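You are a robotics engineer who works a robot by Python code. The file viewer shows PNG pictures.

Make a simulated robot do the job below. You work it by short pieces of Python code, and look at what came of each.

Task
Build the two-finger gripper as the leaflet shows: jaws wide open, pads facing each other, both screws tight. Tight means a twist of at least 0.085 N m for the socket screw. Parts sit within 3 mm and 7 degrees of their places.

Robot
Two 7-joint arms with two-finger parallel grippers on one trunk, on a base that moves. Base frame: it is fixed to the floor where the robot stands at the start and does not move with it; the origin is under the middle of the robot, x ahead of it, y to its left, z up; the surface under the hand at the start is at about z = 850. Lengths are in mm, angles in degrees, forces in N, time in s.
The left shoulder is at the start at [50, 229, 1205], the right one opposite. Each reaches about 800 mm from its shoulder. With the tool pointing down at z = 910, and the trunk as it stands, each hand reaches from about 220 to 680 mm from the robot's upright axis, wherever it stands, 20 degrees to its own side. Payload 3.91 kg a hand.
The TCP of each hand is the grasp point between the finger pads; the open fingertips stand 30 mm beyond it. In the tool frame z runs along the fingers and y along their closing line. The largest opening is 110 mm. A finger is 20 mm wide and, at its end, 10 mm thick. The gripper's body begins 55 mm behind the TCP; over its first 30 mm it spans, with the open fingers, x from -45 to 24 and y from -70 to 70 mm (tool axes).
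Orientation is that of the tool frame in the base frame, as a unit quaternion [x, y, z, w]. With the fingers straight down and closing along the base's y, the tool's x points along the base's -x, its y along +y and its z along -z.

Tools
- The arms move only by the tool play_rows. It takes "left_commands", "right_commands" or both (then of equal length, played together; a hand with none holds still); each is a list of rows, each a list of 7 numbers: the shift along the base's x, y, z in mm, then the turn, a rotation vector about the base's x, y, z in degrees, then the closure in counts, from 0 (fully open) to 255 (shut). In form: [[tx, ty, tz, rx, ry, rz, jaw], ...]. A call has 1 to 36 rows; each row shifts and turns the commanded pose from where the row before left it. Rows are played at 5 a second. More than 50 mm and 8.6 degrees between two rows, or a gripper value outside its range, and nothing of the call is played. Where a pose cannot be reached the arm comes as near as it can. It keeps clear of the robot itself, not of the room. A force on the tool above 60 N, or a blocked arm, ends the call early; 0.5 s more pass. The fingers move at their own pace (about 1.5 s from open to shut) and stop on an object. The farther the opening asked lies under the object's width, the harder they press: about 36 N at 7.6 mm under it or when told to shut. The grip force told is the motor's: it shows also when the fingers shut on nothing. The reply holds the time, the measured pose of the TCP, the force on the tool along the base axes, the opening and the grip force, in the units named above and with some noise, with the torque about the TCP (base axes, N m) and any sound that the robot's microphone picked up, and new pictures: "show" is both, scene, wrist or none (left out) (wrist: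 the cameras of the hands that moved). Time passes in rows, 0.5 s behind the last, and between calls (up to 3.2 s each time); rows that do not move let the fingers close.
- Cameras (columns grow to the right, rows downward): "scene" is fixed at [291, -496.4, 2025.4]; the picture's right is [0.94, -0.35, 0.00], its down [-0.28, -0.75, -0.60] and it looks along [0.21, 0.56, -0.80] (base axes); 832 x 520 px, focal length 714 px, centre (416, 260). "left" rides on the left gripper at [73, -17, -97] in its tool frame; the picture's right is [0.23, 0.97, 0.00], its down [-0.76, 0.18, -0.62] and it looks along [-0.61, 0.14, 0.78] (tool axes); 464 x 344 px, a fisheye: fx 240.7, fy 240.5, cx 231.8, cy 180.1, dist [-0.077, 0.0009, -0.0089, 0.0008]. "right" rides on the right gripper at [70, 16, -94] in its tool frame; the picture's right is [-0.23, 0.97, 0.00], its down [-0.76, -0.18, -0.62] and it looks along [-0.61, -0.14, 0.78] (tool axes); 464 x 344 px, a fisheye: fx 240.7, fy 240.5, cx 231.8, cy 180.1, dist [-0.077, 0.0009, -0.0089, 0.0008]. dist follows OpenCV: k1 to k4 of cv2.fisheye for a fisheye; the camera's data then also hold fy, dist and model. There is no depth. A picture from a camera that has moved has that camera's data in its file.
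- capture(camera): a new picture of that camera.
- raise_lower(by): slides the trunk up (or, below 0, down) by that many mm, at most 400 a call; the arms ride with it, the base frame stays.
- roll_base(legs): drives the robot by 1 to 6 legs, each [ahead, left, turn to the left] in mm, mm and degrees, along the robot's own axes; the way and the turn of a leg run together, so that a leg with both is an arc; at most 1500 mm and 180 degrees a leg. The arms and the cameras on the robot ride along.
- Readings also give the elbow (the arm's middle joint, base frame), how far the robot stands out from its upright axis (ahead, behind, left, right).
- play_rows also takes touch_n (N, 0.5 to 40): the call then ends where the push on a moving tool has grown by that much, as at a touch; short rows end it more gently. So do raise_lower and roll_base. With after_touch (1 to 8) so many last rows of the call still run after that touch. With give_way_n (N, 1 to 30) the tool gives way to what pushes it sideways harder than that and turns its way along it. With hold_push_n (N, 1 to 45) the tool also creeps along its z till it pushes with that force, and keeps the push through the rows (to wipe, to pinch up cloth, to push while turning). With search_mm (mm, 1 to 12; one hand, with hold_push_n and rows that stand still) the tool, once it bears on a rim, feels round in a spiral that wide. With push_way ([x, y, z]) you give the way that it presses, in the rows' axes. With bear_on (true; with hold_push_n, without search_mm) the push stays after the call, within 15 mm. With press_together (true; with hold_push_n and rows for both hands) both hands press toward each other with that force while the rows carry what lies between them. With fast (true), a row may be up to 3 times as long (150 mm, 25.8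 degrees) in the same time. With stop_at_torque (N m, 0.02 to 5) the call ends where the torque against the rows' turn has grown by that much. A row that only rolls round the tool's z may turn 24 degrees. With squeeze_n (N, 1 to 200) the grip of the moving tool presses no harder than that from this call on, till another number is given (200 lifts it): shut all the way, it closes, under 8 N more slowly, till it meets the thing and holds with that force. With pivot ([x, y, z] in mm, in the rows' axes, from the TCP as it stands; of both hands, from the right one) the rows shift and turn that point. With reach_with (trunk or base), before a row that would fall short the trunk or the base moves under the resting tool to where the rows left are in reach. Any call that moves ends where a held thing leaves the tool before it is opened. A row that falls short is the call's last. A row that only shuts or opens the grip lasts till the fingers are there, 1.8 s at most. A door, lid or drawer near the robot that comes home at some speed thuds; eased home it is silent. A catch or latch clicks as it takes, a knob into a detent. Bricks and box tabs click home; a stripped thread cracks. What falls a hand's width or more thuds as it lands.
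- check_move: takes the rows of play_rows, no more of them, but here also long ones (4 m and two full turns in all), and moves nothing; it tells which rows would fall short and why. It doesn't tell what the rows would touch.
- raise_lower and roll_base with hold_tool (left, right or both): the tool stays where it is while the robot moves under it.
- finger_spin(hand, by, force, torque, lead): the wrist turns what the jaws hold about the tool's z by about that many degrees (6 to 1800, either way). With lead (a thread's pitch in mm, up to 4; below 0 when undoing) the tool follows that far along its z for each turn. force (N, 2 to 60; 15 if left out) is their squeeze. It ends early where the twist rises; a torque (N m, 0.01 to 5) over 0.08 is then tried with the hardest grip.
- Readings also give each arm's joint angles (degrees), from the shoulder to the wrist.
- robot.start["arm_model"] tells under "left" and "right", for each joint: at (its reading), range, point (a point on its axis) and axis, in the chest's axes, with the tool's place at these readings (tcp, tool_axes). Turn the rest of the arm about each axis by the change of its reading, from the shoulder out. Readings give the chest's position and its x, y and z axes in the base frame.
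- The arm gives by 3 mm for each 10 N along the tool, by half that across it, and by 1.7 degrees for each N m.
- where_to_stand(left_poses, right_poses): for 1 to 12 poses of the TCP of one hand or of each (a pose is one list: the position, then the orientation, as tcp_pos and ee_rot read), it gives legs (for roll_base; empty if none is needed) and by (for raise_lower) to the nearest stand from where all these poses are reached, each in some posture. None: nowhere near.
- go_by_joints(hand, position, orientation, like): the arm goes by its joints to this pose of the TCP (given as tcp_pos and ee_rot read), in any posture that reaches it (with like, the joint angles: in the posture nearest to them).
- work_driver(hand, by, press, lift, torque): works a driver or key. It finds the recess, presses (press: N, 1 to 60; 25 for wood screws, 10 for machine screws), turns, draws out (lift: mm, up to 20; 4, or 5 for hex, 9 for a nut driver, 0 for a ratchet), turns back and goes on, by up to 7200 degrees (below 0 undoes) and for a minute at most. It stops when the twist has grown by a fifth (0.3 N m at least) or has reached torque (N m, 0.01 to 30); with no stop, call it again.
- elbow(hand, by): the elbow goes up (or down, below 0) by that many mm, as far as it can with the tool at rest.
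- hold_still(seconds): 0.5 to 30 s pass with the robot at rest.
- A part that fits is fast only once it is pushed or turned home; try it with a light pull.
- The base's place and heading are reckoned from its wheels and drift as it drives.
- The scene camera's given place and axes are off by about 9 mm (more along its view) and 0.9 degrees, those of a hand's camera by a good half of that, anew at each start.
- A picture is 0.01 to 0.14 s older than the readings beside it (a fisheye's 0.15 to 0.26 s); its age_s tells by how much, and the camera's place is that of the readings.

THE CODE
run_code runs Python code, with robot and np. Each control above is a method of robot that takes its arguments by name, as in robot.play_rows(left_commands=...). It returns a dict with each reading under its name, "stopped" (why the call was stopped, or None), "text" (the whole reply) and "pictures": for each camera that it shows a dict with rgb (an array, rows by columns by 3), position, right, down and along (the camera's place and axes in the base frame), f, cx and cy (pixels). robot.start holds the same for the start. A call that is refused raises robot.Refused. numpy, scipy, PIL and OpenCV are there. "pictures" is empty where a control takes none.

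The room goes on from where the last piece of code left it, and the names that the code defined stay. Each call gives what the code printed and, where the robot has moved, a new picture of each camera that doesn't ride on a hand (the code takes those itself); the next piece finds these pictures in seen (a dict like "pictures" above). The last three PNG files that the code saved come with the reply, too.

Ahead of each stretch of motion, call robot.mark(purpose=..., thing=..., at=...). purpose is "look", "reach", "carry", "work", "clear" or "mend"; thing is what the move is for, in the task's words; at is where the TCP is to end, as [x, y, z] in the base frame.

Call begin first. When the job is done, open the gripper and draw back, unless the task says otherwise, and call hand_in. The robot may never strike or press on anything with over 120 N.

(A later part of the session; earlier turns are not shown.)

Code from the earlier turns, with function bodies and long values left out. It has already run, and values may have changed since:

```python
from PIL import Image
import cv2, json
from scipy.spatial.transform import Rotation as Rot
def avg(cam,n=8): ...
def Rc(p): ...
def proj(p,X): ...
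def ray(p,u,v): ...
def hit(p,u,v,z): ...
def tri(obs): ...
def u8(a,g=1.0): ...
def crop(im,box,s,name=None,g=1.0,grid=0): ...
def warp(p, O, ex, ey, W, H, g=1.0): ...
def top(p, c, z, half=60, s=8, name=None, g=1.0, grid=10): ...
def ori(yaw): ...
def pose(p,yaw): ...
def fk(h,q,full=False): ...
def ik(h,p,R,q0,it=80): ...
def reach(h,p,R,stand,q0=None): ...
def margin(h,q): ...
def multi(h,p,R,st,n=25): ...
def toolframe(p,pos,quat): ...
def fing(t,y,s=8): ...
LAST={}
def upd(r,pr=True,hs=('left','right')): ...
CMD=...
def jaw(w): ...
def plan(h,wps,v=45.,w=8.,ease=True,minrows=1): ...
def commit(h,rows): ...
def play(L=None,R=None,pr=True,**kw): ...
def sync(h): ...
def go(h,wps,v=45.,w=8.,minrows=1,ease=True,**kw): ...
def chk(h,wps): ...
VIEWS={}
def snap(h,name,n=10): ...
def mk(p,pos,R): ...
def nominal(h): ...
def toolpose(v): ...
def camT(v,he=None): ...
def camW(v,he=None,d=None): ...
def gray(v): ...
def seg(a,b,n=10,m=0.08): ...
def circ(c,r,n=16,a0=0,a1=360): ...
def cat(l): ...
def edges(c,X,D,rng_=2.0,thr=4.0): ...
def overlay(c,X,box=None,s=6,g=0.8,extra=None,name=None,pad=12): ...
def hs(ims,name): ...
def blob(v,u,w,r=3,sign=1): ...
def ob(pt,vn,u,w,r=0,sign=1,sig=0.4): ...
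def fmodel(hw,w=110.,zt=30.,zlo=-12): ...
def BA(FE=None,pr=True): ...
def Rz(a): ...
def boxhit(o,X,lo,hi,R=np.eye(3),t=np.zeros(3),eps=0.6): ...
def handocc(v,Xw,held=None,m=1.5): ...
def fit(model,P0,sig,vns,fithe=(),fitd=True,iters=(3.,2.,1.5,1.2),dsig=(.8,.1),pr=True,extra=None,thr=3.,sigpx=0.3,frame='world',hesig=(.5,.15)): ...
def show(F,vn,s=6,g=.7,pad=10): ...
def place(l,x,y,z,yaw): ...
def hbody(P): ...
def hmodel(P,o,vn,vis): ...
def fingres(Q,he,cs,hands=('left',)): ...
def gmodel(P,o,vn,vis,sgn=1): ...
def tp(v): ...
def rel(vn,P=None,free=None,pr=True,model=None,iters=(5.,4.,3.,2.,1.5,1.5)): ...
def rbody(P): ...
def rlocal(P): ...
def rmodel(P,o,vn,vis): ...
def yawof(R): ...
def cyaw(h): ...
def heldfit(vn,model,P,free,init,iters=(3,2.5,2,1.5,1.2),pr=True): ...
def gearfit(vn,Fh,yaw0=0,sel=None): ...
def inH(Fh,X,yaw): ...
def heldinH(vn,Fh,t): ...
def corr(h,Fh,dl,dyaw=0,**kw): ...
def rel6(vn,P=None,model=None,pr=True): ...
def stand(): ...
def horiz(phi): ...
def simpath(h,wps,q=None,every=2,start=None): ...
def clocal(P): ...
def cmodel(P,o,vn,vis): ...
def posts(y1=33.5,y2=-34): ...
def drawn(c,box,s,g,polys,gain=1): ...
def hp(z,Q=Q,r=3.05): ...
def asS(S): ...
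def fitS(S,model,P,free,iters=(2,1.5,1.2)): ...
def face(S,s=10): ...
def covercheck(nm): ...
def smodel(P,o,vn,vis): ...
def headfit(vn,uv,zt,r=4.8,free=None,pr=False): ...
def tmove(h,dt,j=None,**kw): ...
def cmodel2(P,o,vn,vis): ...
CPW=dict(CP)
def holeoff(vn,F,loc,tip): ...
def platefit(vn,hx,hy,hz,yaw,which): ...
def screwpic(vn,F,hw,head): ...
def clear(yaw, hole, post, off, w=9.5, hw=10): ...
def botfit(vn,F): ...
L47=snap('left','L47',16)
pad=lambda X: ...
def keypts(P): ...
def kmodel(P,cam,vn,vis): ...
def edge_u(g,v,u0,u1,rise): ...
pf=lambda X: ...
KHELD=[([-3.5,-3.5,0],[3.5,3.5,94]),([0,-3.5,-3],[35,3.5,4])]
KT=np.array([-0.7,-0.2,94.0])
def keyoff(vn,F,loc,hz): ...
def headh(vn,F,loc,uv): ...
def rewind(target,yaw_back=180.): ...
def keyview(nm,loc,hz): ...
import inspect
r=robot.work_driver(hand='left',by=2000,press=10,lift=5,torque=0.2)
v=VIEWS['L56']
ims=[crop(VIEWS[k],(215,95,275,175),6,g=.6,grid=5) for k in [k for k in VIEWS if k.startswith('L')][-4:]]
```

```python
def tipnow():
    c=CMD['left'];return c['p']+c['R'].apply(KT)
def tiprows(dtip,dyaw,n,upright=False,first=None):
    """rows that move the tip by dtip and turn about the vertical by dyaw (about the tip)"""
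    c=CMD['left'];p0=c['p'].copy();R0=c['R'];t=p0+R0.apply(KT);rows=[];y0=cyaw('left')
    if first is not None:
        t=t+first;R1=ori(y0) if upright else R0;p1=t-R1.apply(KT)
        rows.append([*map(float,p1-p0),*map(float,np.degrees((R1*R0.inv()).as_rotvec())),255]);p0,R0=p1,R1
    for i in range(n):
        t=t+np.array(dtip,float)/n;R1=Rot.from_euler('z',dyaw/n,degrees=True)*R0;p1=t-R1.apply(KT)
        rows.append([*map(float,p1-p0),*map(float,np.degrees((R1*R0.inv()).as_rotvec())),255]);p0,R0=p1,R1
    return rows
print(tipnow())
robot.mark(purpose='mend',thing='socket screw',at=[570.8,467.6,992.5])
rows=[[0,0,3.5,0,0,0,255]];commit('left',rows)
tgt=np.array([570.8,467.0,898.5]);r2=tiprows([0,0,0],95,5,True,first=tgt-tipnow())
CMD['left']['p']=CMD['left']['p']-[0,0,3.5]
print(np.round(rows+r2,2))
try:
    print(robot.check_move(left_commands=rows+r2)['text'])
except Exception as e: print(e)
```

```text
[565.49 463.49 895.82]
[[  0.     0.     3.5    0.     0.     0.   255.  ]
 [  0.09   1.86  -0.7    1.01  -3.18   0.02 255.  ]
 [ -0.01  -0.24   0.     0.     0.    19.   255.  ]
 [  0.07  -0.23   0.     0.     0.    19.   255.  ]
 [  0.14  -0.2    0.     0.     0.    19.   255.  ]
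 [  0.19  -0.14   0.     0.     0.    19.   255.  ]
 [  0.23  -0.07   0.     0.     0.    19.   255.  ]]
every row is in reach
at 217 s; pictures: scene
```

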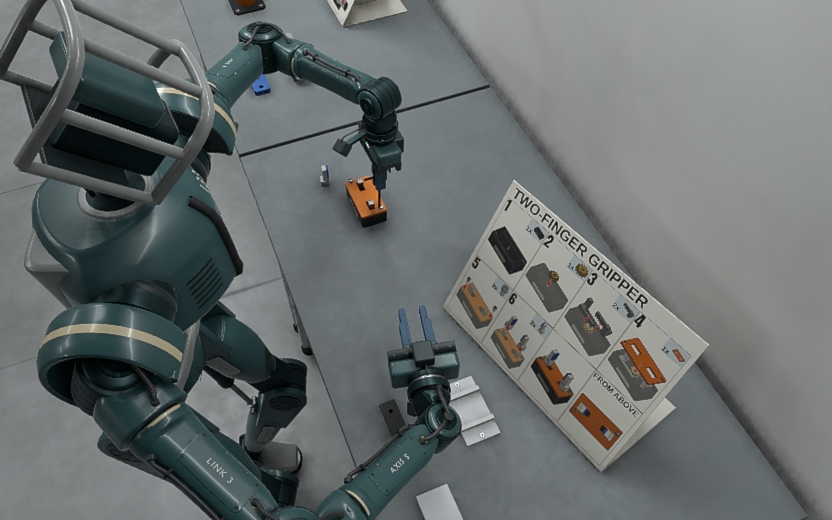

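```python
rows=[[0,0,4.,0,0,0,255],[0.7,1.0,-0.5,1.01,-3.18,0.02,255]]+[[0,0,0,0,0,19.,255]]*5
r=play(L=rows);print(tipnow(),cyaw('left'))
F,d=keyview('L57',(17,-48.1),9.5)
```

```text
t 219.2 stopped: None
  left [570.3, 467.5, 990.7] rpy [ 0.3  0.4 98.4] F [-0.9, -0.5, -0.1] M [-0.01, -0.02, 0.01] w 4.4 36.2 q [ 45.  73. -46. 122.  81. -96. 161.]
  > left joints allow a turn about the tool's z of: [330.0, -10.0]
[570.79 467.02 899.2 ] 98.23104130599035
L57 cam in cmd frame [ 71.47 -16.94 -96.1 ] in read frame [ 73.43 -16.44 -98.19] cmd [570.7 466.3 993.2]
{'x': '548.63±0.15', 'y': '514.41±0.18', 'z': '886.94±0.51', 'yaw': '2.88±0.24'}
  L57 36 med 0.10 rms 0.21 None
head [568.03 467.23 896.44] tip [568.27 467.7  897.34] d [-0.24 -0.48 -0.89] head px [233.62 108.  ]
at 219 s; pictures: scene, a.png
```

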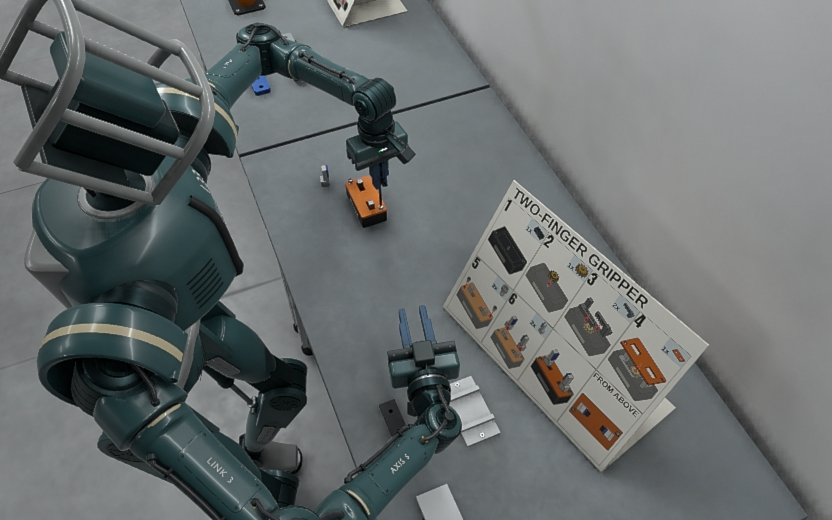

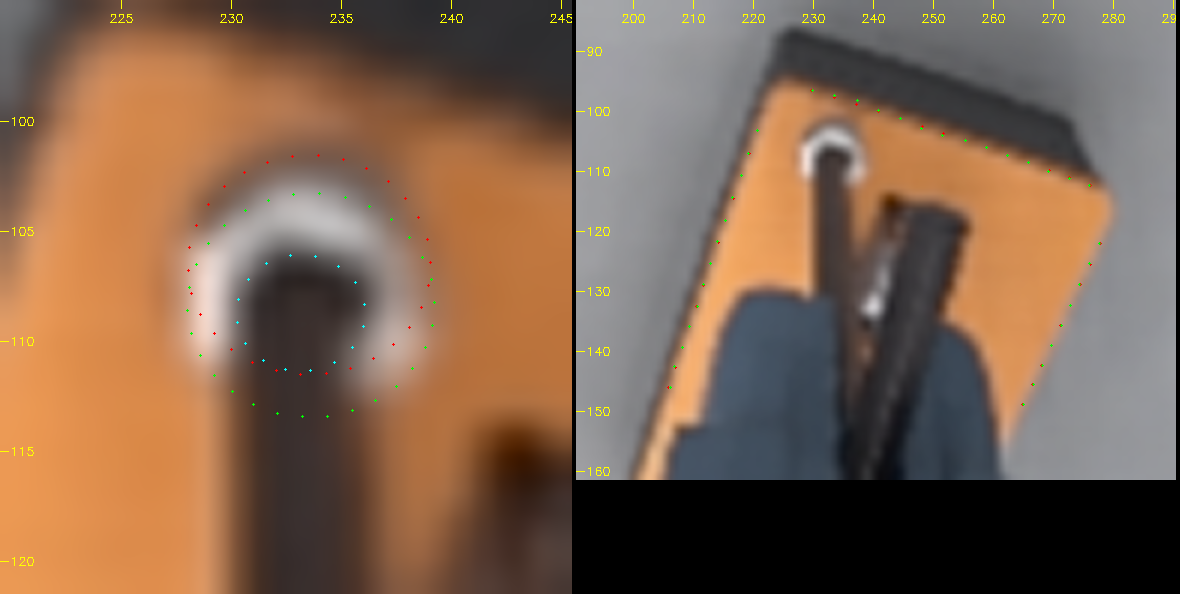

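```python
sync('left')
robot.mark(purpose='work',thing='socket screw',at=[570.2,467.0,986])
rows=[[-.1,-.3,-1.0,0,0,0,255]]+tiprows([0,0,0],-90,14)
r=play(L=rows,hold_push_n=6);print(tipnow(),cyaw('left'))
F,d=keyview('L58',(17,-48.1),9.5)
```

```text
t 222.6 stopped: None
  left [568.0, 466.1, 985.8] rpy [0.2 0.1 8.4] F [-0.9, 0.0, 4.3] M [-0.01, 0.07, 0.04] w 4.4 36.3 q [ 46.  73. -47. 122.  80. -96.  71.]
  > left joints allow a turn about the tool's z of: [240.0, -100.0]
[568.51 466.37 891.8 ] 8.37520718820753
L58 cam in cmd frame [ 71.09 -17.86 -98.75] in read frame [ 71.09 -17.86 -98.75] cmd [568.  466.1 985.8]
{'x': '553.09±0.07', 'y': '514.31±0.08', 'z': '887.45±0.20', 'yaw': '1.88±0.10'}
  L58 92 med 0.10 rms 0.18 None
head [571.66 466.79 896.95] tip [571.   467.05 892.92] d [ 0.66 -0.26  4.03] head px [232.65 111.02]
at 223 s; pictures: scene, a.png
```

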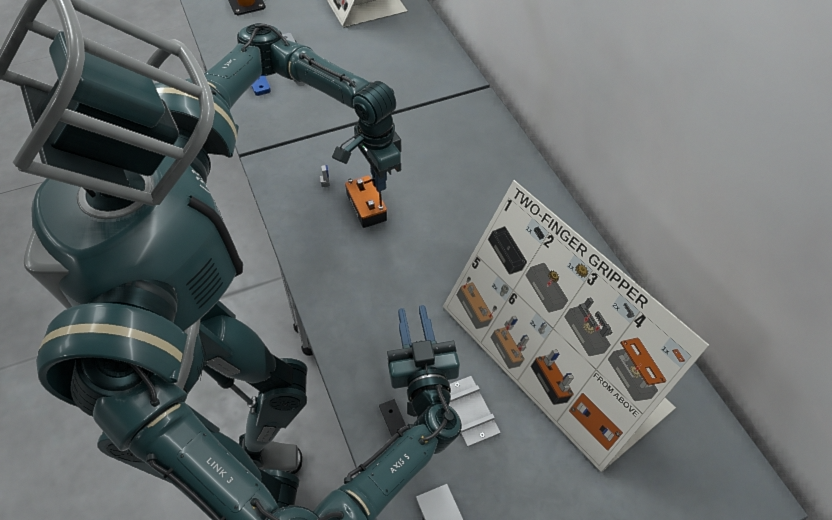

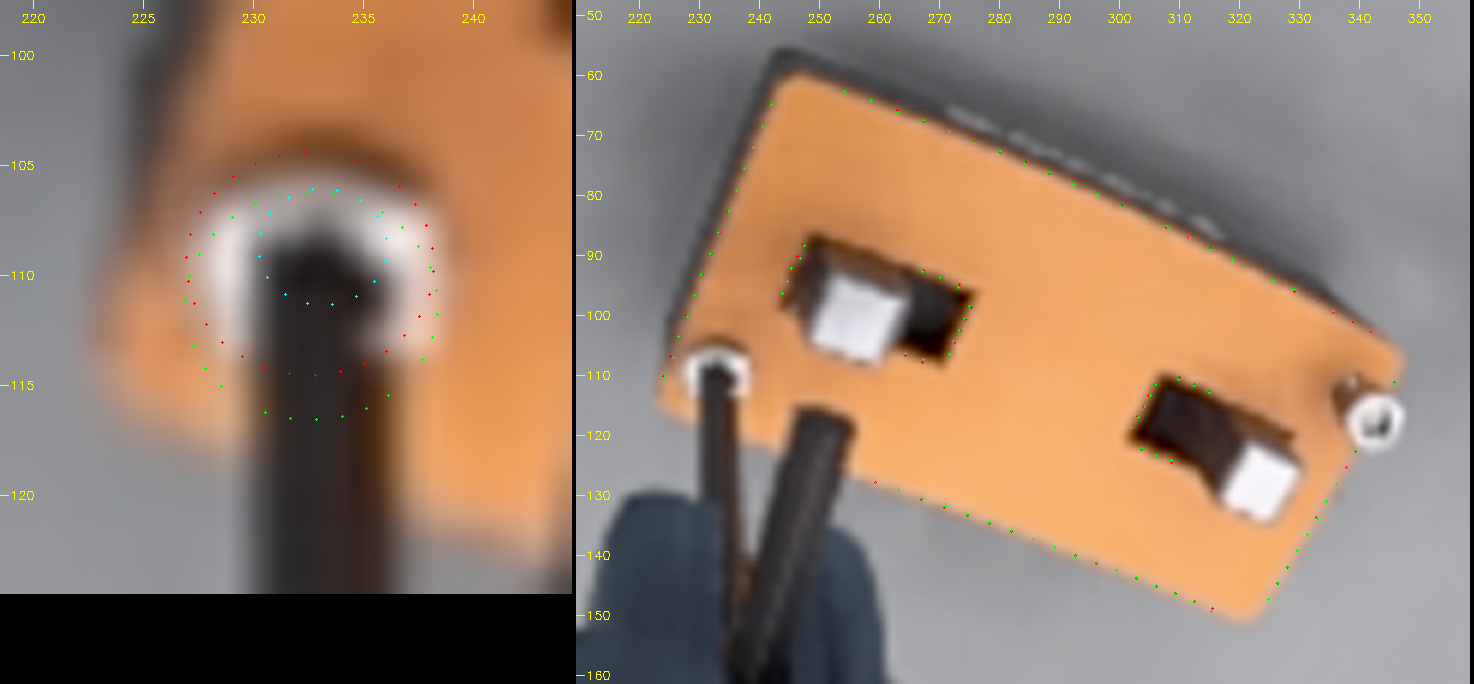

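```python
def stroke(dyaw,step=16.,slow=0.,first=None,push=6,tq=0.2):
    c=CMD['left'];piv=c['R'].apply(KT);ax=-c['R'].apply([0,0,1.]);rows=[]
    if first is not None: rows.append([*map(float,first),0,0,0,255])
    n1=int(round(slow/6.));rows+=[[0,0,0,*map(float,ax*-6.),255]]*n1
    rem=dyaw+6.*n1;n=int(np.ceil(abs(rem)/step)) if abs(rem)>1 else 0
    if n: rows+=[[0,0,0,*map(float,ax*rem/n),255]]*n
    return play(L=rows,hold_push_n=push,stop_at_torque=tq,pivot=[float(x) for x in piv])
r=stroke(-228);print(tipnow(),cyaw('left'))
F,d=keyview('L59',(17,-48.1),9.)
```

```text
t 226.1 stopped: None
  left [571.1, 466.8, 985.2] rpy [ -0.4   0.1 140.2] F [-0.7, -0.6, 4.0] M [-0.05, 0.08, 0.01] w 4.4 36.2 q [  49.   74.  -51.  122.   80.  -95. -156.]
  > left joints allow a turn about the tool's z of: [10.0, -330.0]
[571.24 467.8  891.2 ] 140.23001524940065
L59 cam in cmd frame [ 72.74 -14.63 -97.47] in read frame [ 72.74 -14.63 -97.47] cmd [571.1 466.8 985.2]
{'x': '550.52±0.12', 'y': '513.45±0.15', 'z': '887.10±0.30', 'yaw': '0.10±0.12'}
  L59 63 med 0.11 rms 0.22 None
head [567.6  465.38 896.1 ] tip [567.94 465.66 891.13] d [-0.33 -0.28  4.97] head px [233.65 111.06]
at 226 s; pictures: scene, a.png
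```

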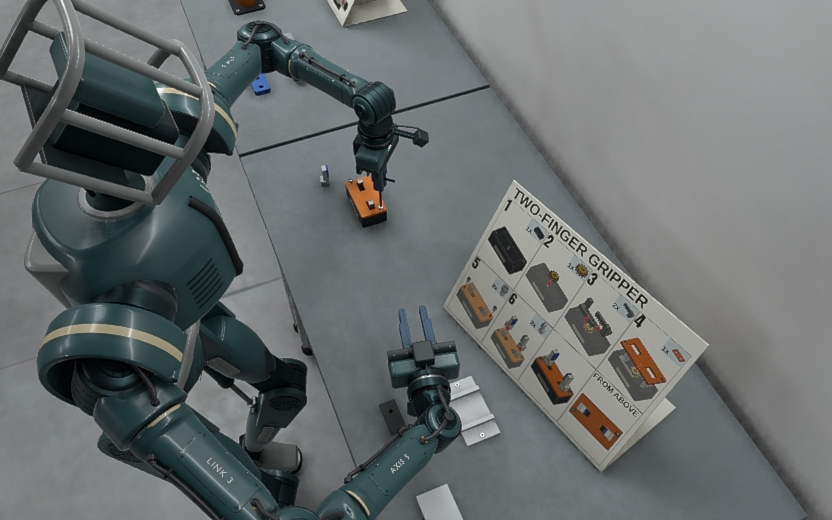

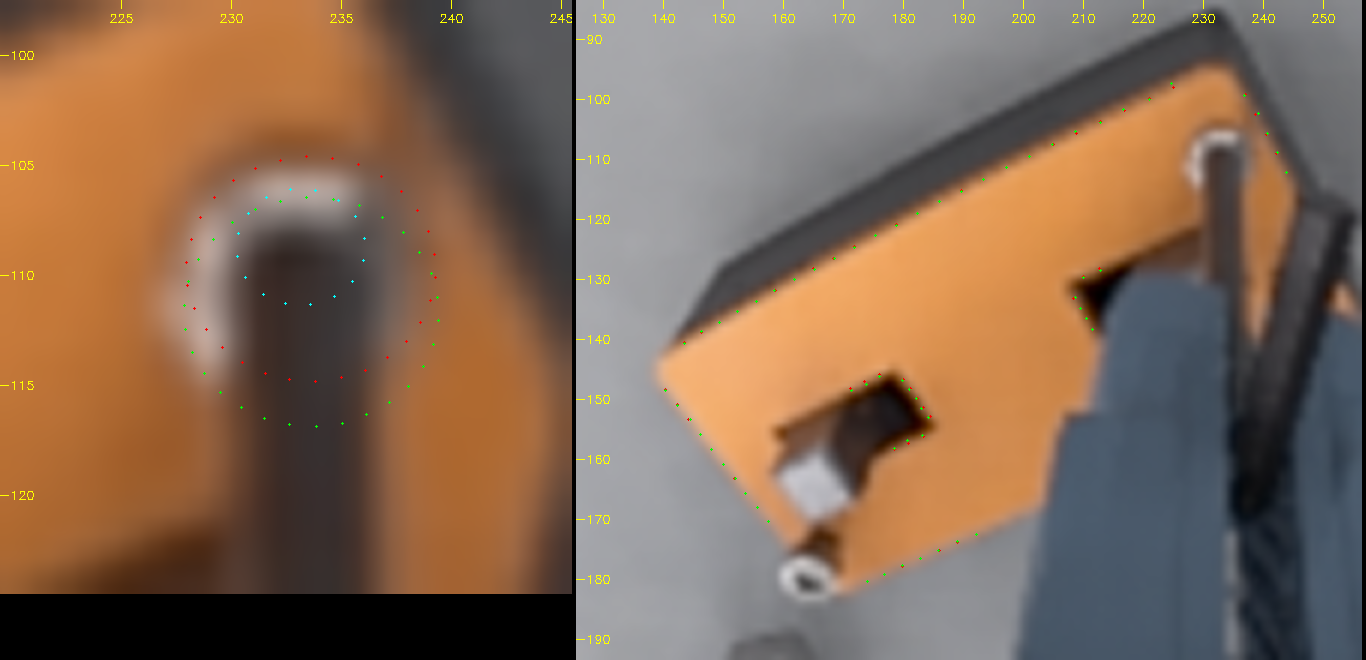

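```python
def back(dyaw=306.,lift=7.):
    c=CMD['left'];piv=c['R'].apply(KT);ax=-c['R'].apply([0,0,1.]);n=int(np.ceil(dyaw/23.))
    rows=[[0,0,lift,0,0,0,255],[0,0,0,0,0,0,255]]+[[0,0,0,*map(float,ax*dyaw/n),255]]*n
    return play(L=rows,pivot=[float(x) for x in piv])
r=back();print(tipnow(),cyaw('left'))
F,d=keyview('L60',(17,-48.1),8.5)
```

```text
t 229.6 stopped: None
  left [570.3, 466.0, 989.8] rpy [-0.1 -0.7 86.1] F [-0.4, 0.9, -0.8] M [-0.03, -0.01, -0.03] w 4.4 35.6 q [ 41.  71. -41. 122.  78. -99. 149.]
  > left joints allow a turn about the tool's z of: [320.0, -20.0]
[570.85 467.74 895.81] 86.11074189276961
L60 cam in cmd frame [ 73.14 -16.81 -97.6 ] in read frame [ 73.14 -16.81 -97.6 ] cmd [570.3 466.  989.8]
{'x': '547.04±0.23', 'y': '514.78±0.26', 'z': '884.92±0.68', 'yaw': '5.06±0.25'}
  L60 34 med 0.15 rms 0.34 None
head [568.22 468.37 893.42] tip [569.28 468.49 895.86] d [-1.06 -0.12 -2.44] head px [234.4  107.77]
at 230 s; pictures: scene, a.png
```

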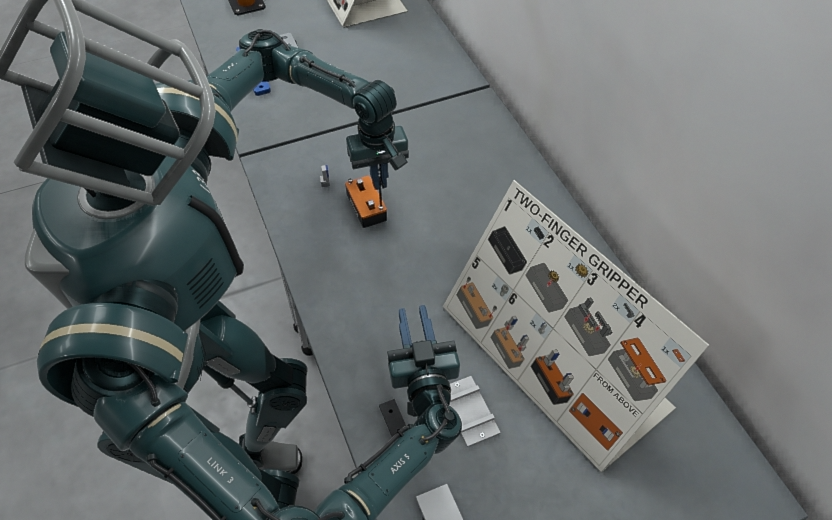

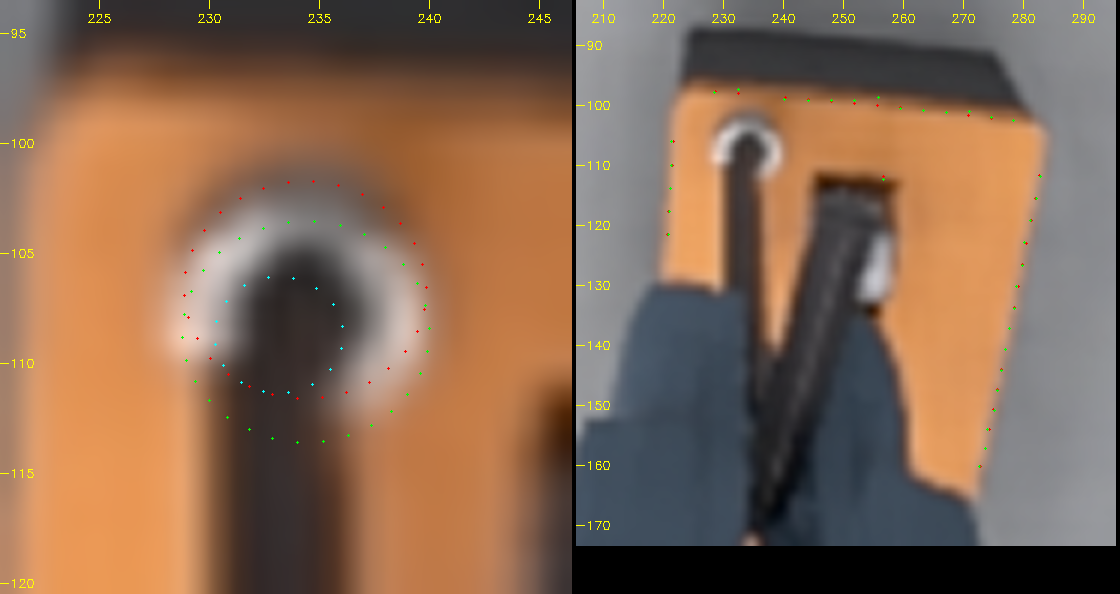

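```python
def tiph(nm,loc):
    v=snap('left',nm,12);v['held']=KHELD;v['cocc']=L47['cocc']
    F=rel(nm,CPW,model=cmodel2,pr=False);hw,t,d=holeoff(nm,F,loc,KT);print(nm,'tip over cover %.2f'%(t[2]-hw[2]),'d',(hw-t)[:2],'yaw %.1f'%F['P']['yaw'],'n',F['E'][nm][2].sum());return F,hw-t
z0=LAST['left_tcp_pos'][2]
r=stroke(-66,slow=66,first=[-.9,-.1,-1.5])
F,d=tiph('L61',(17,-48.1))
if LAST['left_tcp_pos'][2]<986.3 and not r['stopped']:
    r=stroke(-(cyaw('left')+220));print(tipnow(),cyaw('left'));F,d=keyview('L62',(17,-48.1),8.)
```

```text
t 232.4 stopped: None
  left [569.5, 466.4, 984.1] rpy [ 0.1 -0.  20.4] F [-0.4, -1.7, 4.3] M [-0.14, 0.05, 0.04] w 4.4 36.2 q [ 42.  72. -43. 122.  79. -97.  83.]
  > left joints allow a turn about the tool's z of: [250.0, -90.0]
L61 cam in cmd frame [ 74.36 -15.67 -99.16] in read frame [ 74.36 -15.67 -99.16] cmd [569.5 466.4 984.1]
L61 tip over cover 5.84 d [ 0.77 -0.25] yaw 1.1 n 89
t 236.1 stopped: None
  left [571.0, 466.9, 984.4] rpy [  0.1  -0.3 140.1] F [0.3, 0.3, 4.6] M [0.05, -0.08, 0.01] w 4.4 35.7 q [  46.   73.  -48.  121.   80.  -96. -157.]
  > left joints allow a turn about the tool's z of: [10.0, -330.0]
[570.06 467.69 890.41] 140.12223482339417
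L62 cam in cmd frame [ 73.7  -15.58 -98.05] in read frame [ 73.7  -15.58 -98.05] cmd [571.  466.9 984.4]
{'x': '550.27±0.12', 'y': '513.86±0.14', 'z': '888.22±0.29', 'yaw': '1.25±0.13'}
  L62 63 med 0.12 rms 0.21 None
head [568.32 466.15 896.22] tip [568.03 466.22 891.08] d [ 0.29 -0.07  5.14] head px [233.13 110.69]
at 236 s; pictures: scene, a.png
```

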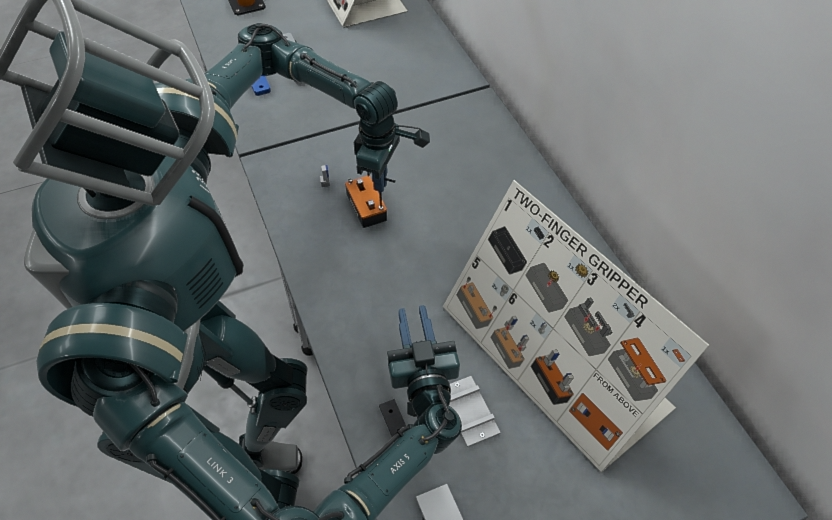

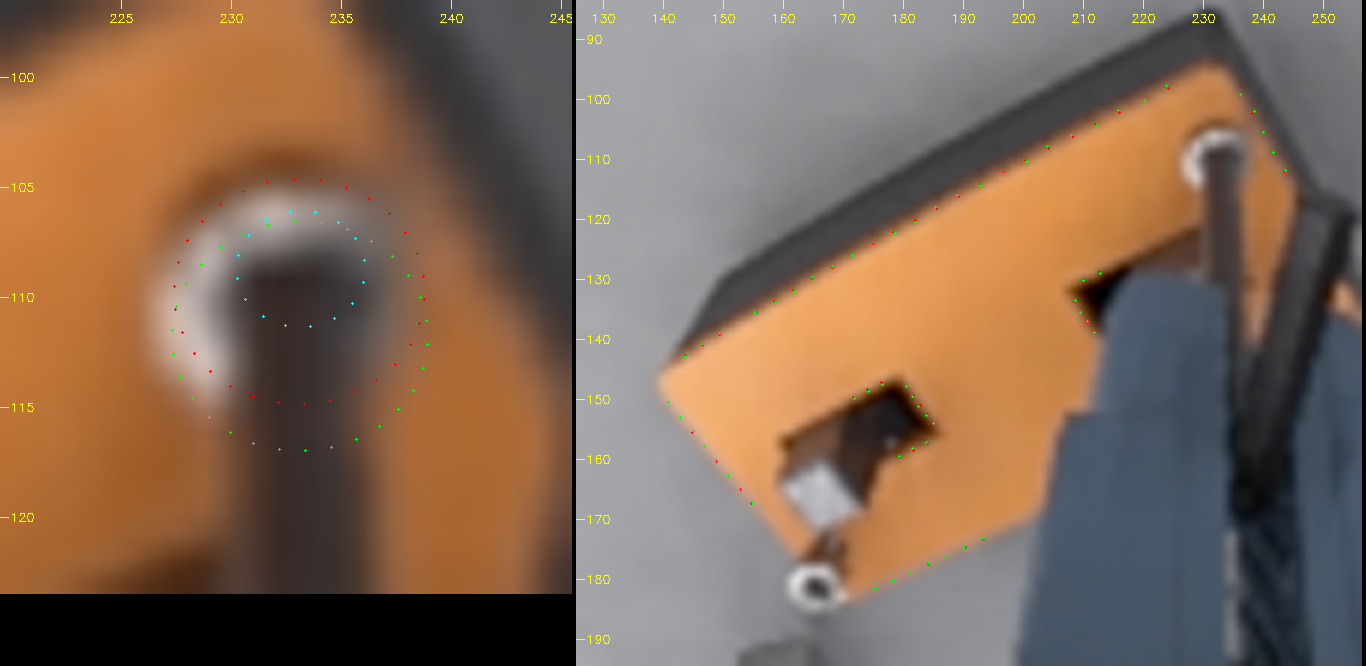

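```python
NV=[63]
def nv():
    NV[0]+=1;return 'L%d'%(NV[0]-1)
def cycle(loc,gapz):
    back(306.)
    F,d=tiph(nv(),loc);f=np.r_[np.clip(d[:2]*.8,-1.5,1.5),-1.5]
    r=stroke(-(cyaw('left')+220),slow=48,first=f)
    F,d=keyview(nv(),loc,gapz);return r
r=cycle((17,-48.1),7.)
```

```text
t 239.8 stopped: None
  left [569.3, 466.9, 989.8] rpy [ 0.6 -0.1 85.9] F [0.1, -0.4, 0.1] M [-0.01, 0.01, 0.01] w 4.4 35.7 q [  37.   70.  -36.  121.   78. -101.  148.]
  > left joints allow a turn about the tool's z of: [320.0, -20.0]
L63 cam in cmd frame [ 75.26 -16.12 -96.84] in read frame [ 75.26 -16.12 -96.84] cmd [569.3 466.9 989.8]
L63 tip over cover 9.64 d [1.25 0.55] yaw 2.8 n 33
t 245.4 stopped: None
  left [570.4, 465.9, 983.7] rpy [  0.1  -0.3 140.4] F [-1.2, 0.7, 7.9] M [0.01, 0.07, 0.02] w 4.4 35.7 q [  44.   72.  -46.  121.   80.  -97. -157.]
  > left joints allow a turn about the tool's z of: [10.0, -330.0]
L64 cam in cmd frame [ 71.64 -17.51 -97.84] in read frame [ 71.64 -17.51 -97.84] cmd [570.4 465.9 983.7]
{'x': '549.98±0.12', 'y': '515.91±0.15', 'z': '887.34±0.30', 'yaw': '0.46±0.12'}
  L64 63 med 0.11 rms 0.25 None
head [567.36 467.94 894.34] tip [567.31 468.07 890.1 ] d [ 0.05 -0.13  4.23] head px [233.31 110.48]
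at 245 s; pictures: scene, a.png
```

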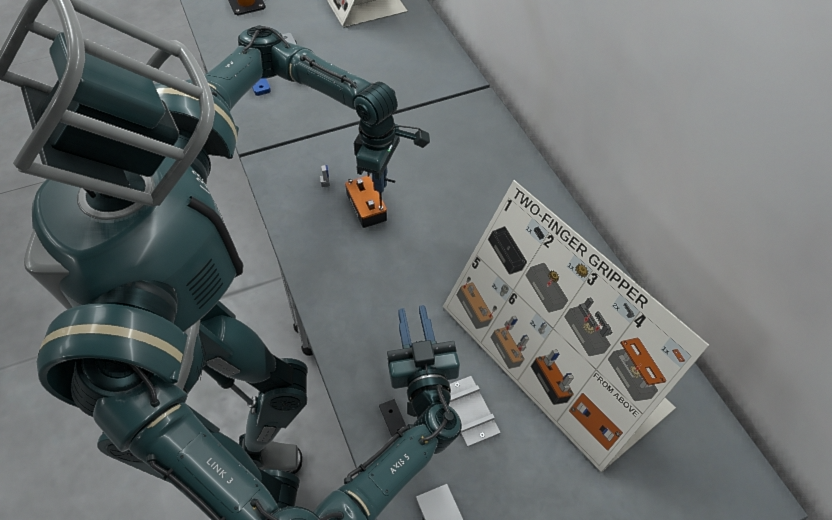

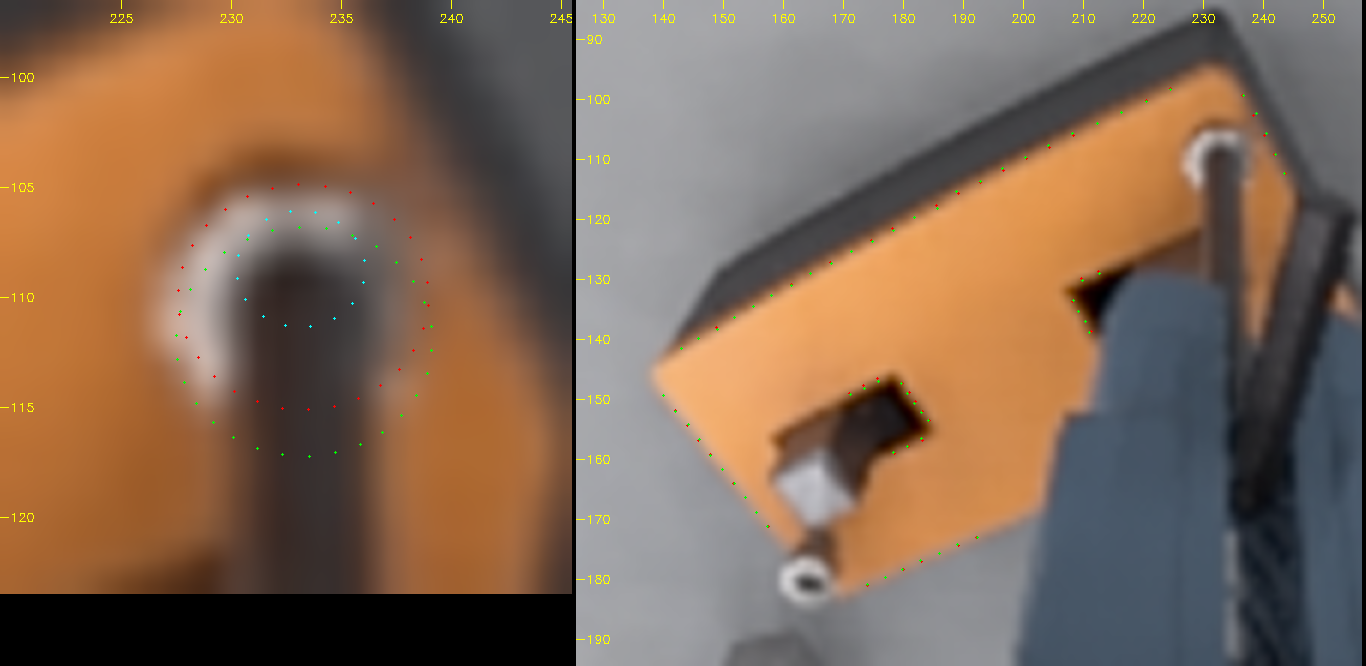

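```python
r=cycle((17,-48.1),6.5)
```

```text
t 249.1 stopped: None
  left [569.2, 466.2, 986.5] rpy [ 0.4 -0.2 86.4] F [-0.1, -0.1, 0.2] M [0.01, -0.04, 0.01] w 4.4 36.3 q [  34.   68.  -32.  121.   76. -103.  148.]
  > left joints allow a turn about the tool's z of: [320.0, -20.0]
L65 cam in cmd frame [ 74.16 -18.08 -98.23] in read frame [ 74.16 -18.08 -98.23] cmd [569.2 466.2 986.5]
L65 tip over cover 8.71 d [0.92 0.36] yaw 4.3 n 32
t 255.1 stopped: None
  left [571.7, 467.4, 983.6] rpy [  0.2  -0.4 140. ] F [-1.2, 1.4, 5.0] M [-0.04, 0.1, 0.1] w 4.4 36.1 q [  43.   72.  -44.  121.   79.  -97. -158.]
  > left joints allow a turn about the tool's z of: [10.0, -330.0]
L66 cam in cmd frame [ 71.23 -16.63 -97.88] in read frame [ 71.23 -16.63 -97.88] cmd [571.7 467.4 983.6]
{'x': '546.91±0.23', 'y': '515.66±0.27', 'z': '881.13±0.53', 'yaw': '4.56±0.23'}
  L66 21 med 0.28 rms 0.55 None
head [567.69 469.07 887.63] tip [567.98 468.99 889.86] d [-0.3   0.07 -2.23] head px [233.23 108.11]
at 255 s; pictures: scene, a.png
```

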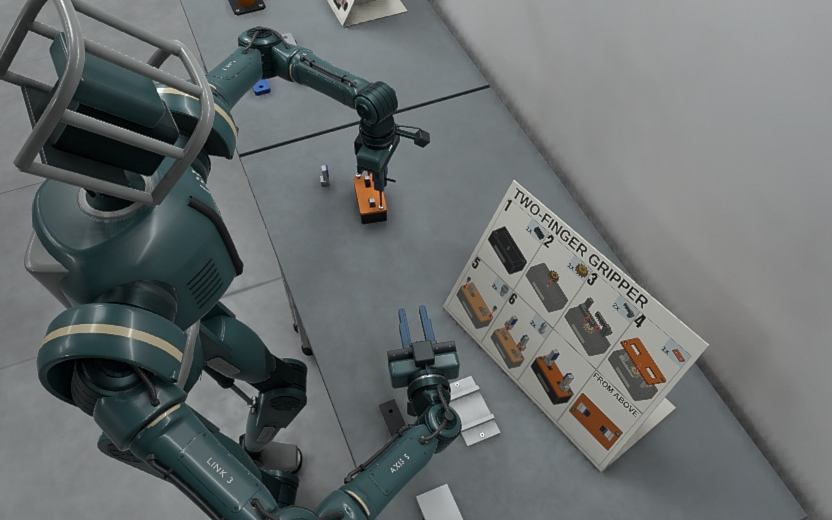

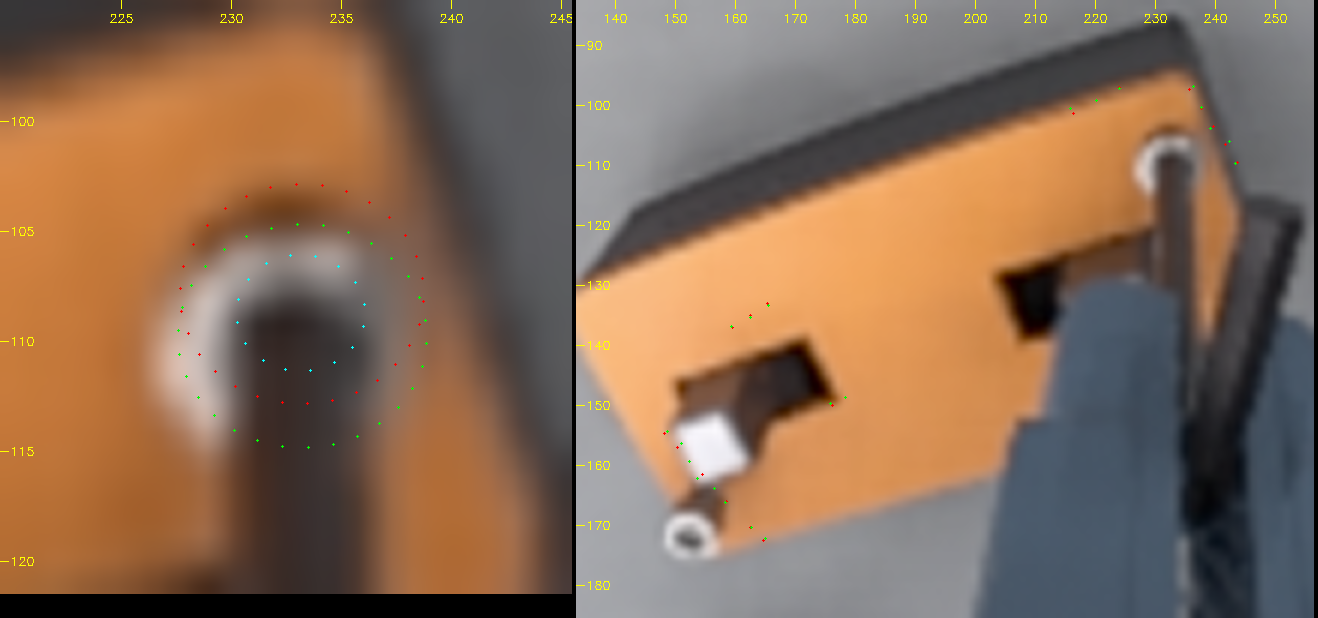

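```python
def meanM(n=6):
    M=[];Fo=[]
    for i in range(n):
        r=robot.hold_still(seconds=0.5);upd(r,False);M.append(r['left_moment']);Fo.append(r['left_force'])
    print('M',np.round(np.mean(M,0),3),np.round(np.std(M,0),3),'F',np.mean(Fo,0));return np.mean(M,0)
meanM(3)
robot.mark(purpose='work',thing='socket screw',at=[571,467,983])
c=CMD['left'];piv=c['R'].apply(KT);ax=-c['R'].apply([0,0,1.])
rows=[[0,0,0,0,0,0,255]]*5+[[0,0,0,*map(float,ax*-1.25),255]]*8
r=play(L=rows,hold_push_n=22,stop_at_torque=0.1,pivot=[float(x) for x in piv])
meanM(3)
CPW0=dict(CPW);print(CPW)
```

```text
M [0.02 0.   0.06] [0.01 0.01 0.04] F [-0.83  0.5   4.7 ]
t 258.7 stopped: stopped in row 8 (left hand): the torque grew by the amount asked; the commanded pose is now the measured one
  left [572.6, 467.7, 984.0] rpy [  0.   -0.1 138.5] F [-1.5, -0.7, 2.2] M [-0.09, 0.06, 0.06] w 4.4 36.2 q [  43.   72.  -44.  121.   79.  -97. -159.]
  > left joints allow a turn about the tool's z of: [10.0, -330.0]
  > stopped in row 8 (left hand): the torque grew by the amount asked; the commanded pose is now the measured one
M [-0.1   0.01  0.09] [0.04 0.01 0.02] F [-0.23  0.    2.67]
{'x': 550.8, 'y': 513.4, 'z': 885, 'yaw': 2.3, 'a': np.float64(54.102720499517396), 'b': np.float64(28.113600669614666), 'hx': np.float64(16.998799521355128), 'hy': np.float64(48.083170560042205), 'hr': np.float64(3.5775100922036556), 'sx': np.float64(6.777594971812091), 's0': np.float64(15.873177452606916), 's1': np.float64(42.413611901839495)}
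at 260 s; pictures: scene
```

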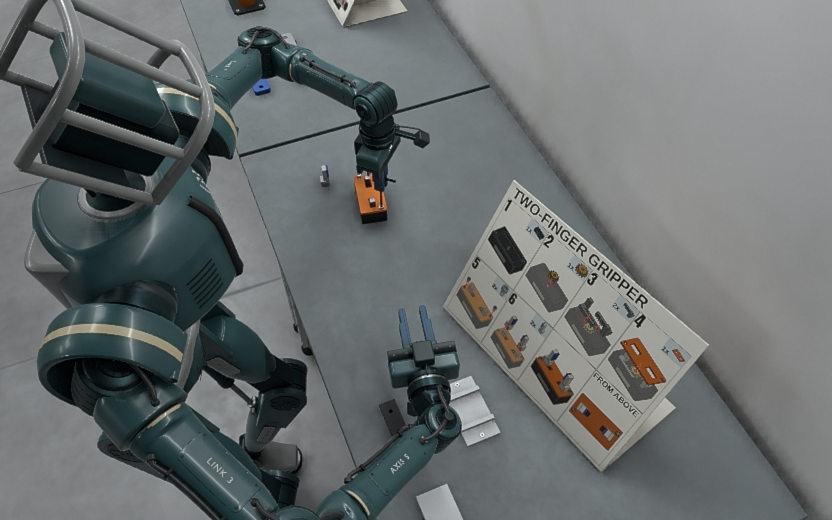

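```python
c=CMD['left'];piv=c['R'].apply(KT);ax=-c['R'].apply([0,0,1.])
rows=[[0,0,0,0,0,0,255]]*4+[[0,0,0,*map(float,ax*-1.),255]]*3
r=play(L=rows,hold_push_n=22,stop_at_torque=0.2,pivot=[float(x) for x in piv])
meanM(3)
P_=dict(CPW);P_.update(x=559,y=516,yaw=-9);CPW=P_
F,d=keyview(nv(),(17,-48.1),6)
```

```text
t 261.9 stopped: None
  left [572.5, 467.4, 983.2] rpy [ -0.3   0.1 136.2] F [-2.6, 1.7, 23.8] M [-0.05, 0.1, 0.16] w 4.5 36.4 q [  43.   72.  -44.  120.   78.  -97. -162.]
  > left joints allow a turn about the tool's z of: [10.0, -340.0]
M [-0.05  0.09  0.13] [0.01 0.03 0.01] F [-1.2   0.53 20.27]
L67 cam in cmd frame [ 74.31 -15.99 -96.75] in read frame [ 73.71 -16.54 -96.85] cmd [572.5 467.4 983.2]
{'x': '561.22±0.11', 'y': '518.83±0.15', 'z': '886.33±0.29', 'yaw': '-9.72±0.13'}
  L67 66 med 0.10 rms 0.22 None
head [569.86 468.55 892.33] tip [571.63 466.69 888.4 ] d [-1.76  1.86  3.93] head px [232.34 113.05]
at 263 s; pictures: scene, a.png
```

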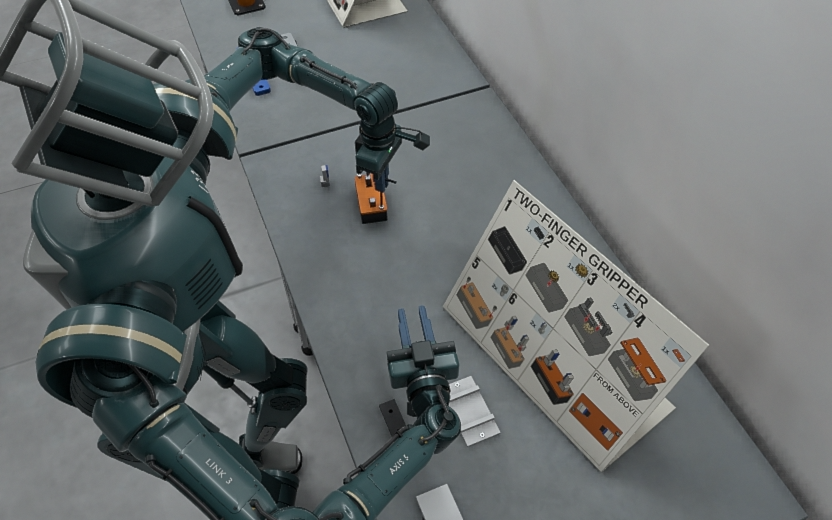

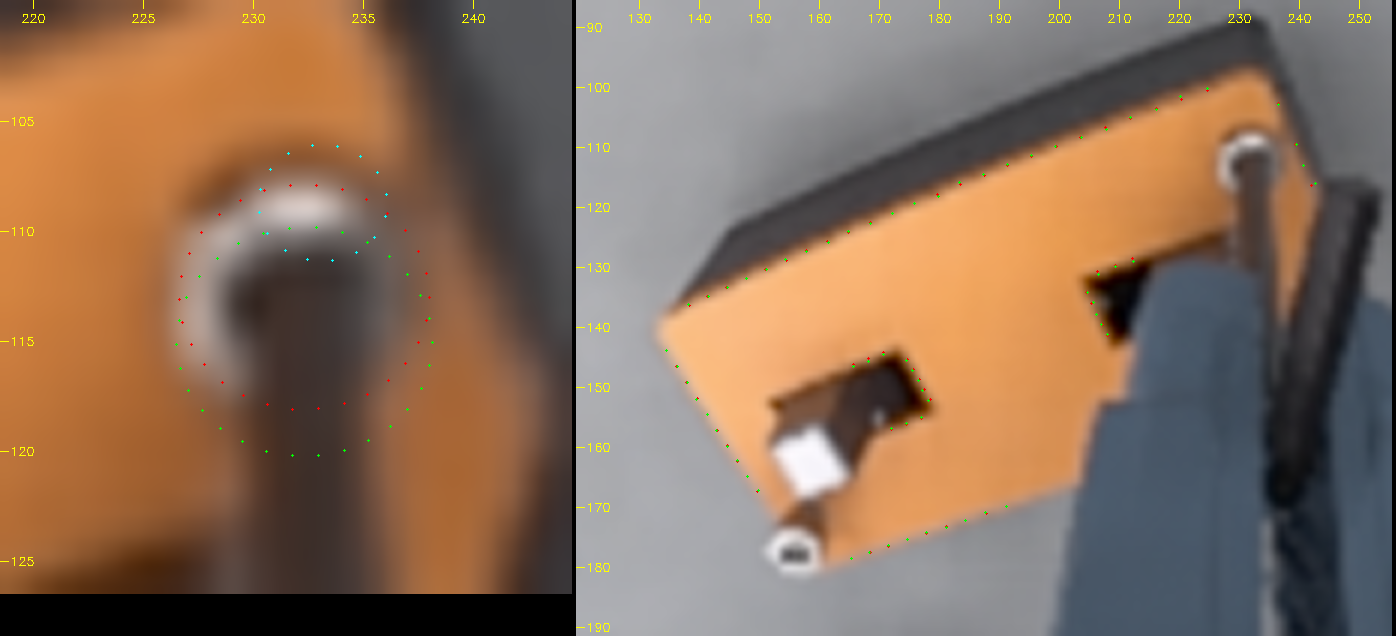

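```python
robot.mark(purpose='reach',thing='socket screw',at=[552.7,568.5,994])
sync('left');p0=CMD['left']['p'].copy()
tg=np.array([552.7,568.6]);d=tg-p0[:2];n=15;dy=(98+360)-(cyaw('left')+0)-2   # yaw now is 136 = -224
dy=98-(cyaw('left')-360)-2
wt=np.ones(n);wt[0]=wt[-1]=.6;wt/=wt.sum()
rows=[[0,0,6,0,0,2,255],[0,0,12,0,0,0,255],[0,0,14,0,0,0,255]]+[[float(d[0]*w),float(d[1]*w),0,0,0,float(dy*w),255] for w in wt]+[[0,0,-8,0,0,0,255],[0,0,-5,0,0,0,255]]
print(dy,np.round(rows[5],1))
r=play(L=rows,fast=True)
F,d=keyview(nv(),(-17,48.1),10.5)
crop(VIEWS['L%d'%(NV[0]-1)],(150,40,330,190),6,'b.png',g=.7,grid=10);
```

```text
320.1555546520507 [ -1.4   7.2   0.    0.    0.   22.5 255. ]
t 267.7 stopped: None
  left [553.2, 569.3, 991.7] rpy [ 0.2 -0.1 97.5] F [-0.6, 0.2, -0.1] M [0.0, 0.03, 0.0] w 4.5 36.0 q [ 30.  99. -40. 122.  92. -78. 144.]
  > left joints allow a turn about the tool's z of: [310.0, -20.0]
L68 cam in cmd frame [ 73.18 -17.57 -87.65] in read frame [ 73.31 -16.7  -98.49] cmd [ 552.7  568.6 1002.1]
{'x': '559.01±0.07', 'y': '516.08±0.23', 'z': '882.97±0.31', 'yaw': '-10.42±0.09'}
  L68 59 med 0.10 rms 0.17 None
head [550.98 566.46 893.47] tip [551.4  570.66 898.72] d [-0.41 -4.19 -5.25] head px [235.3  102.66]
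at 268 s; pictures: scene, a.png, b.png
```

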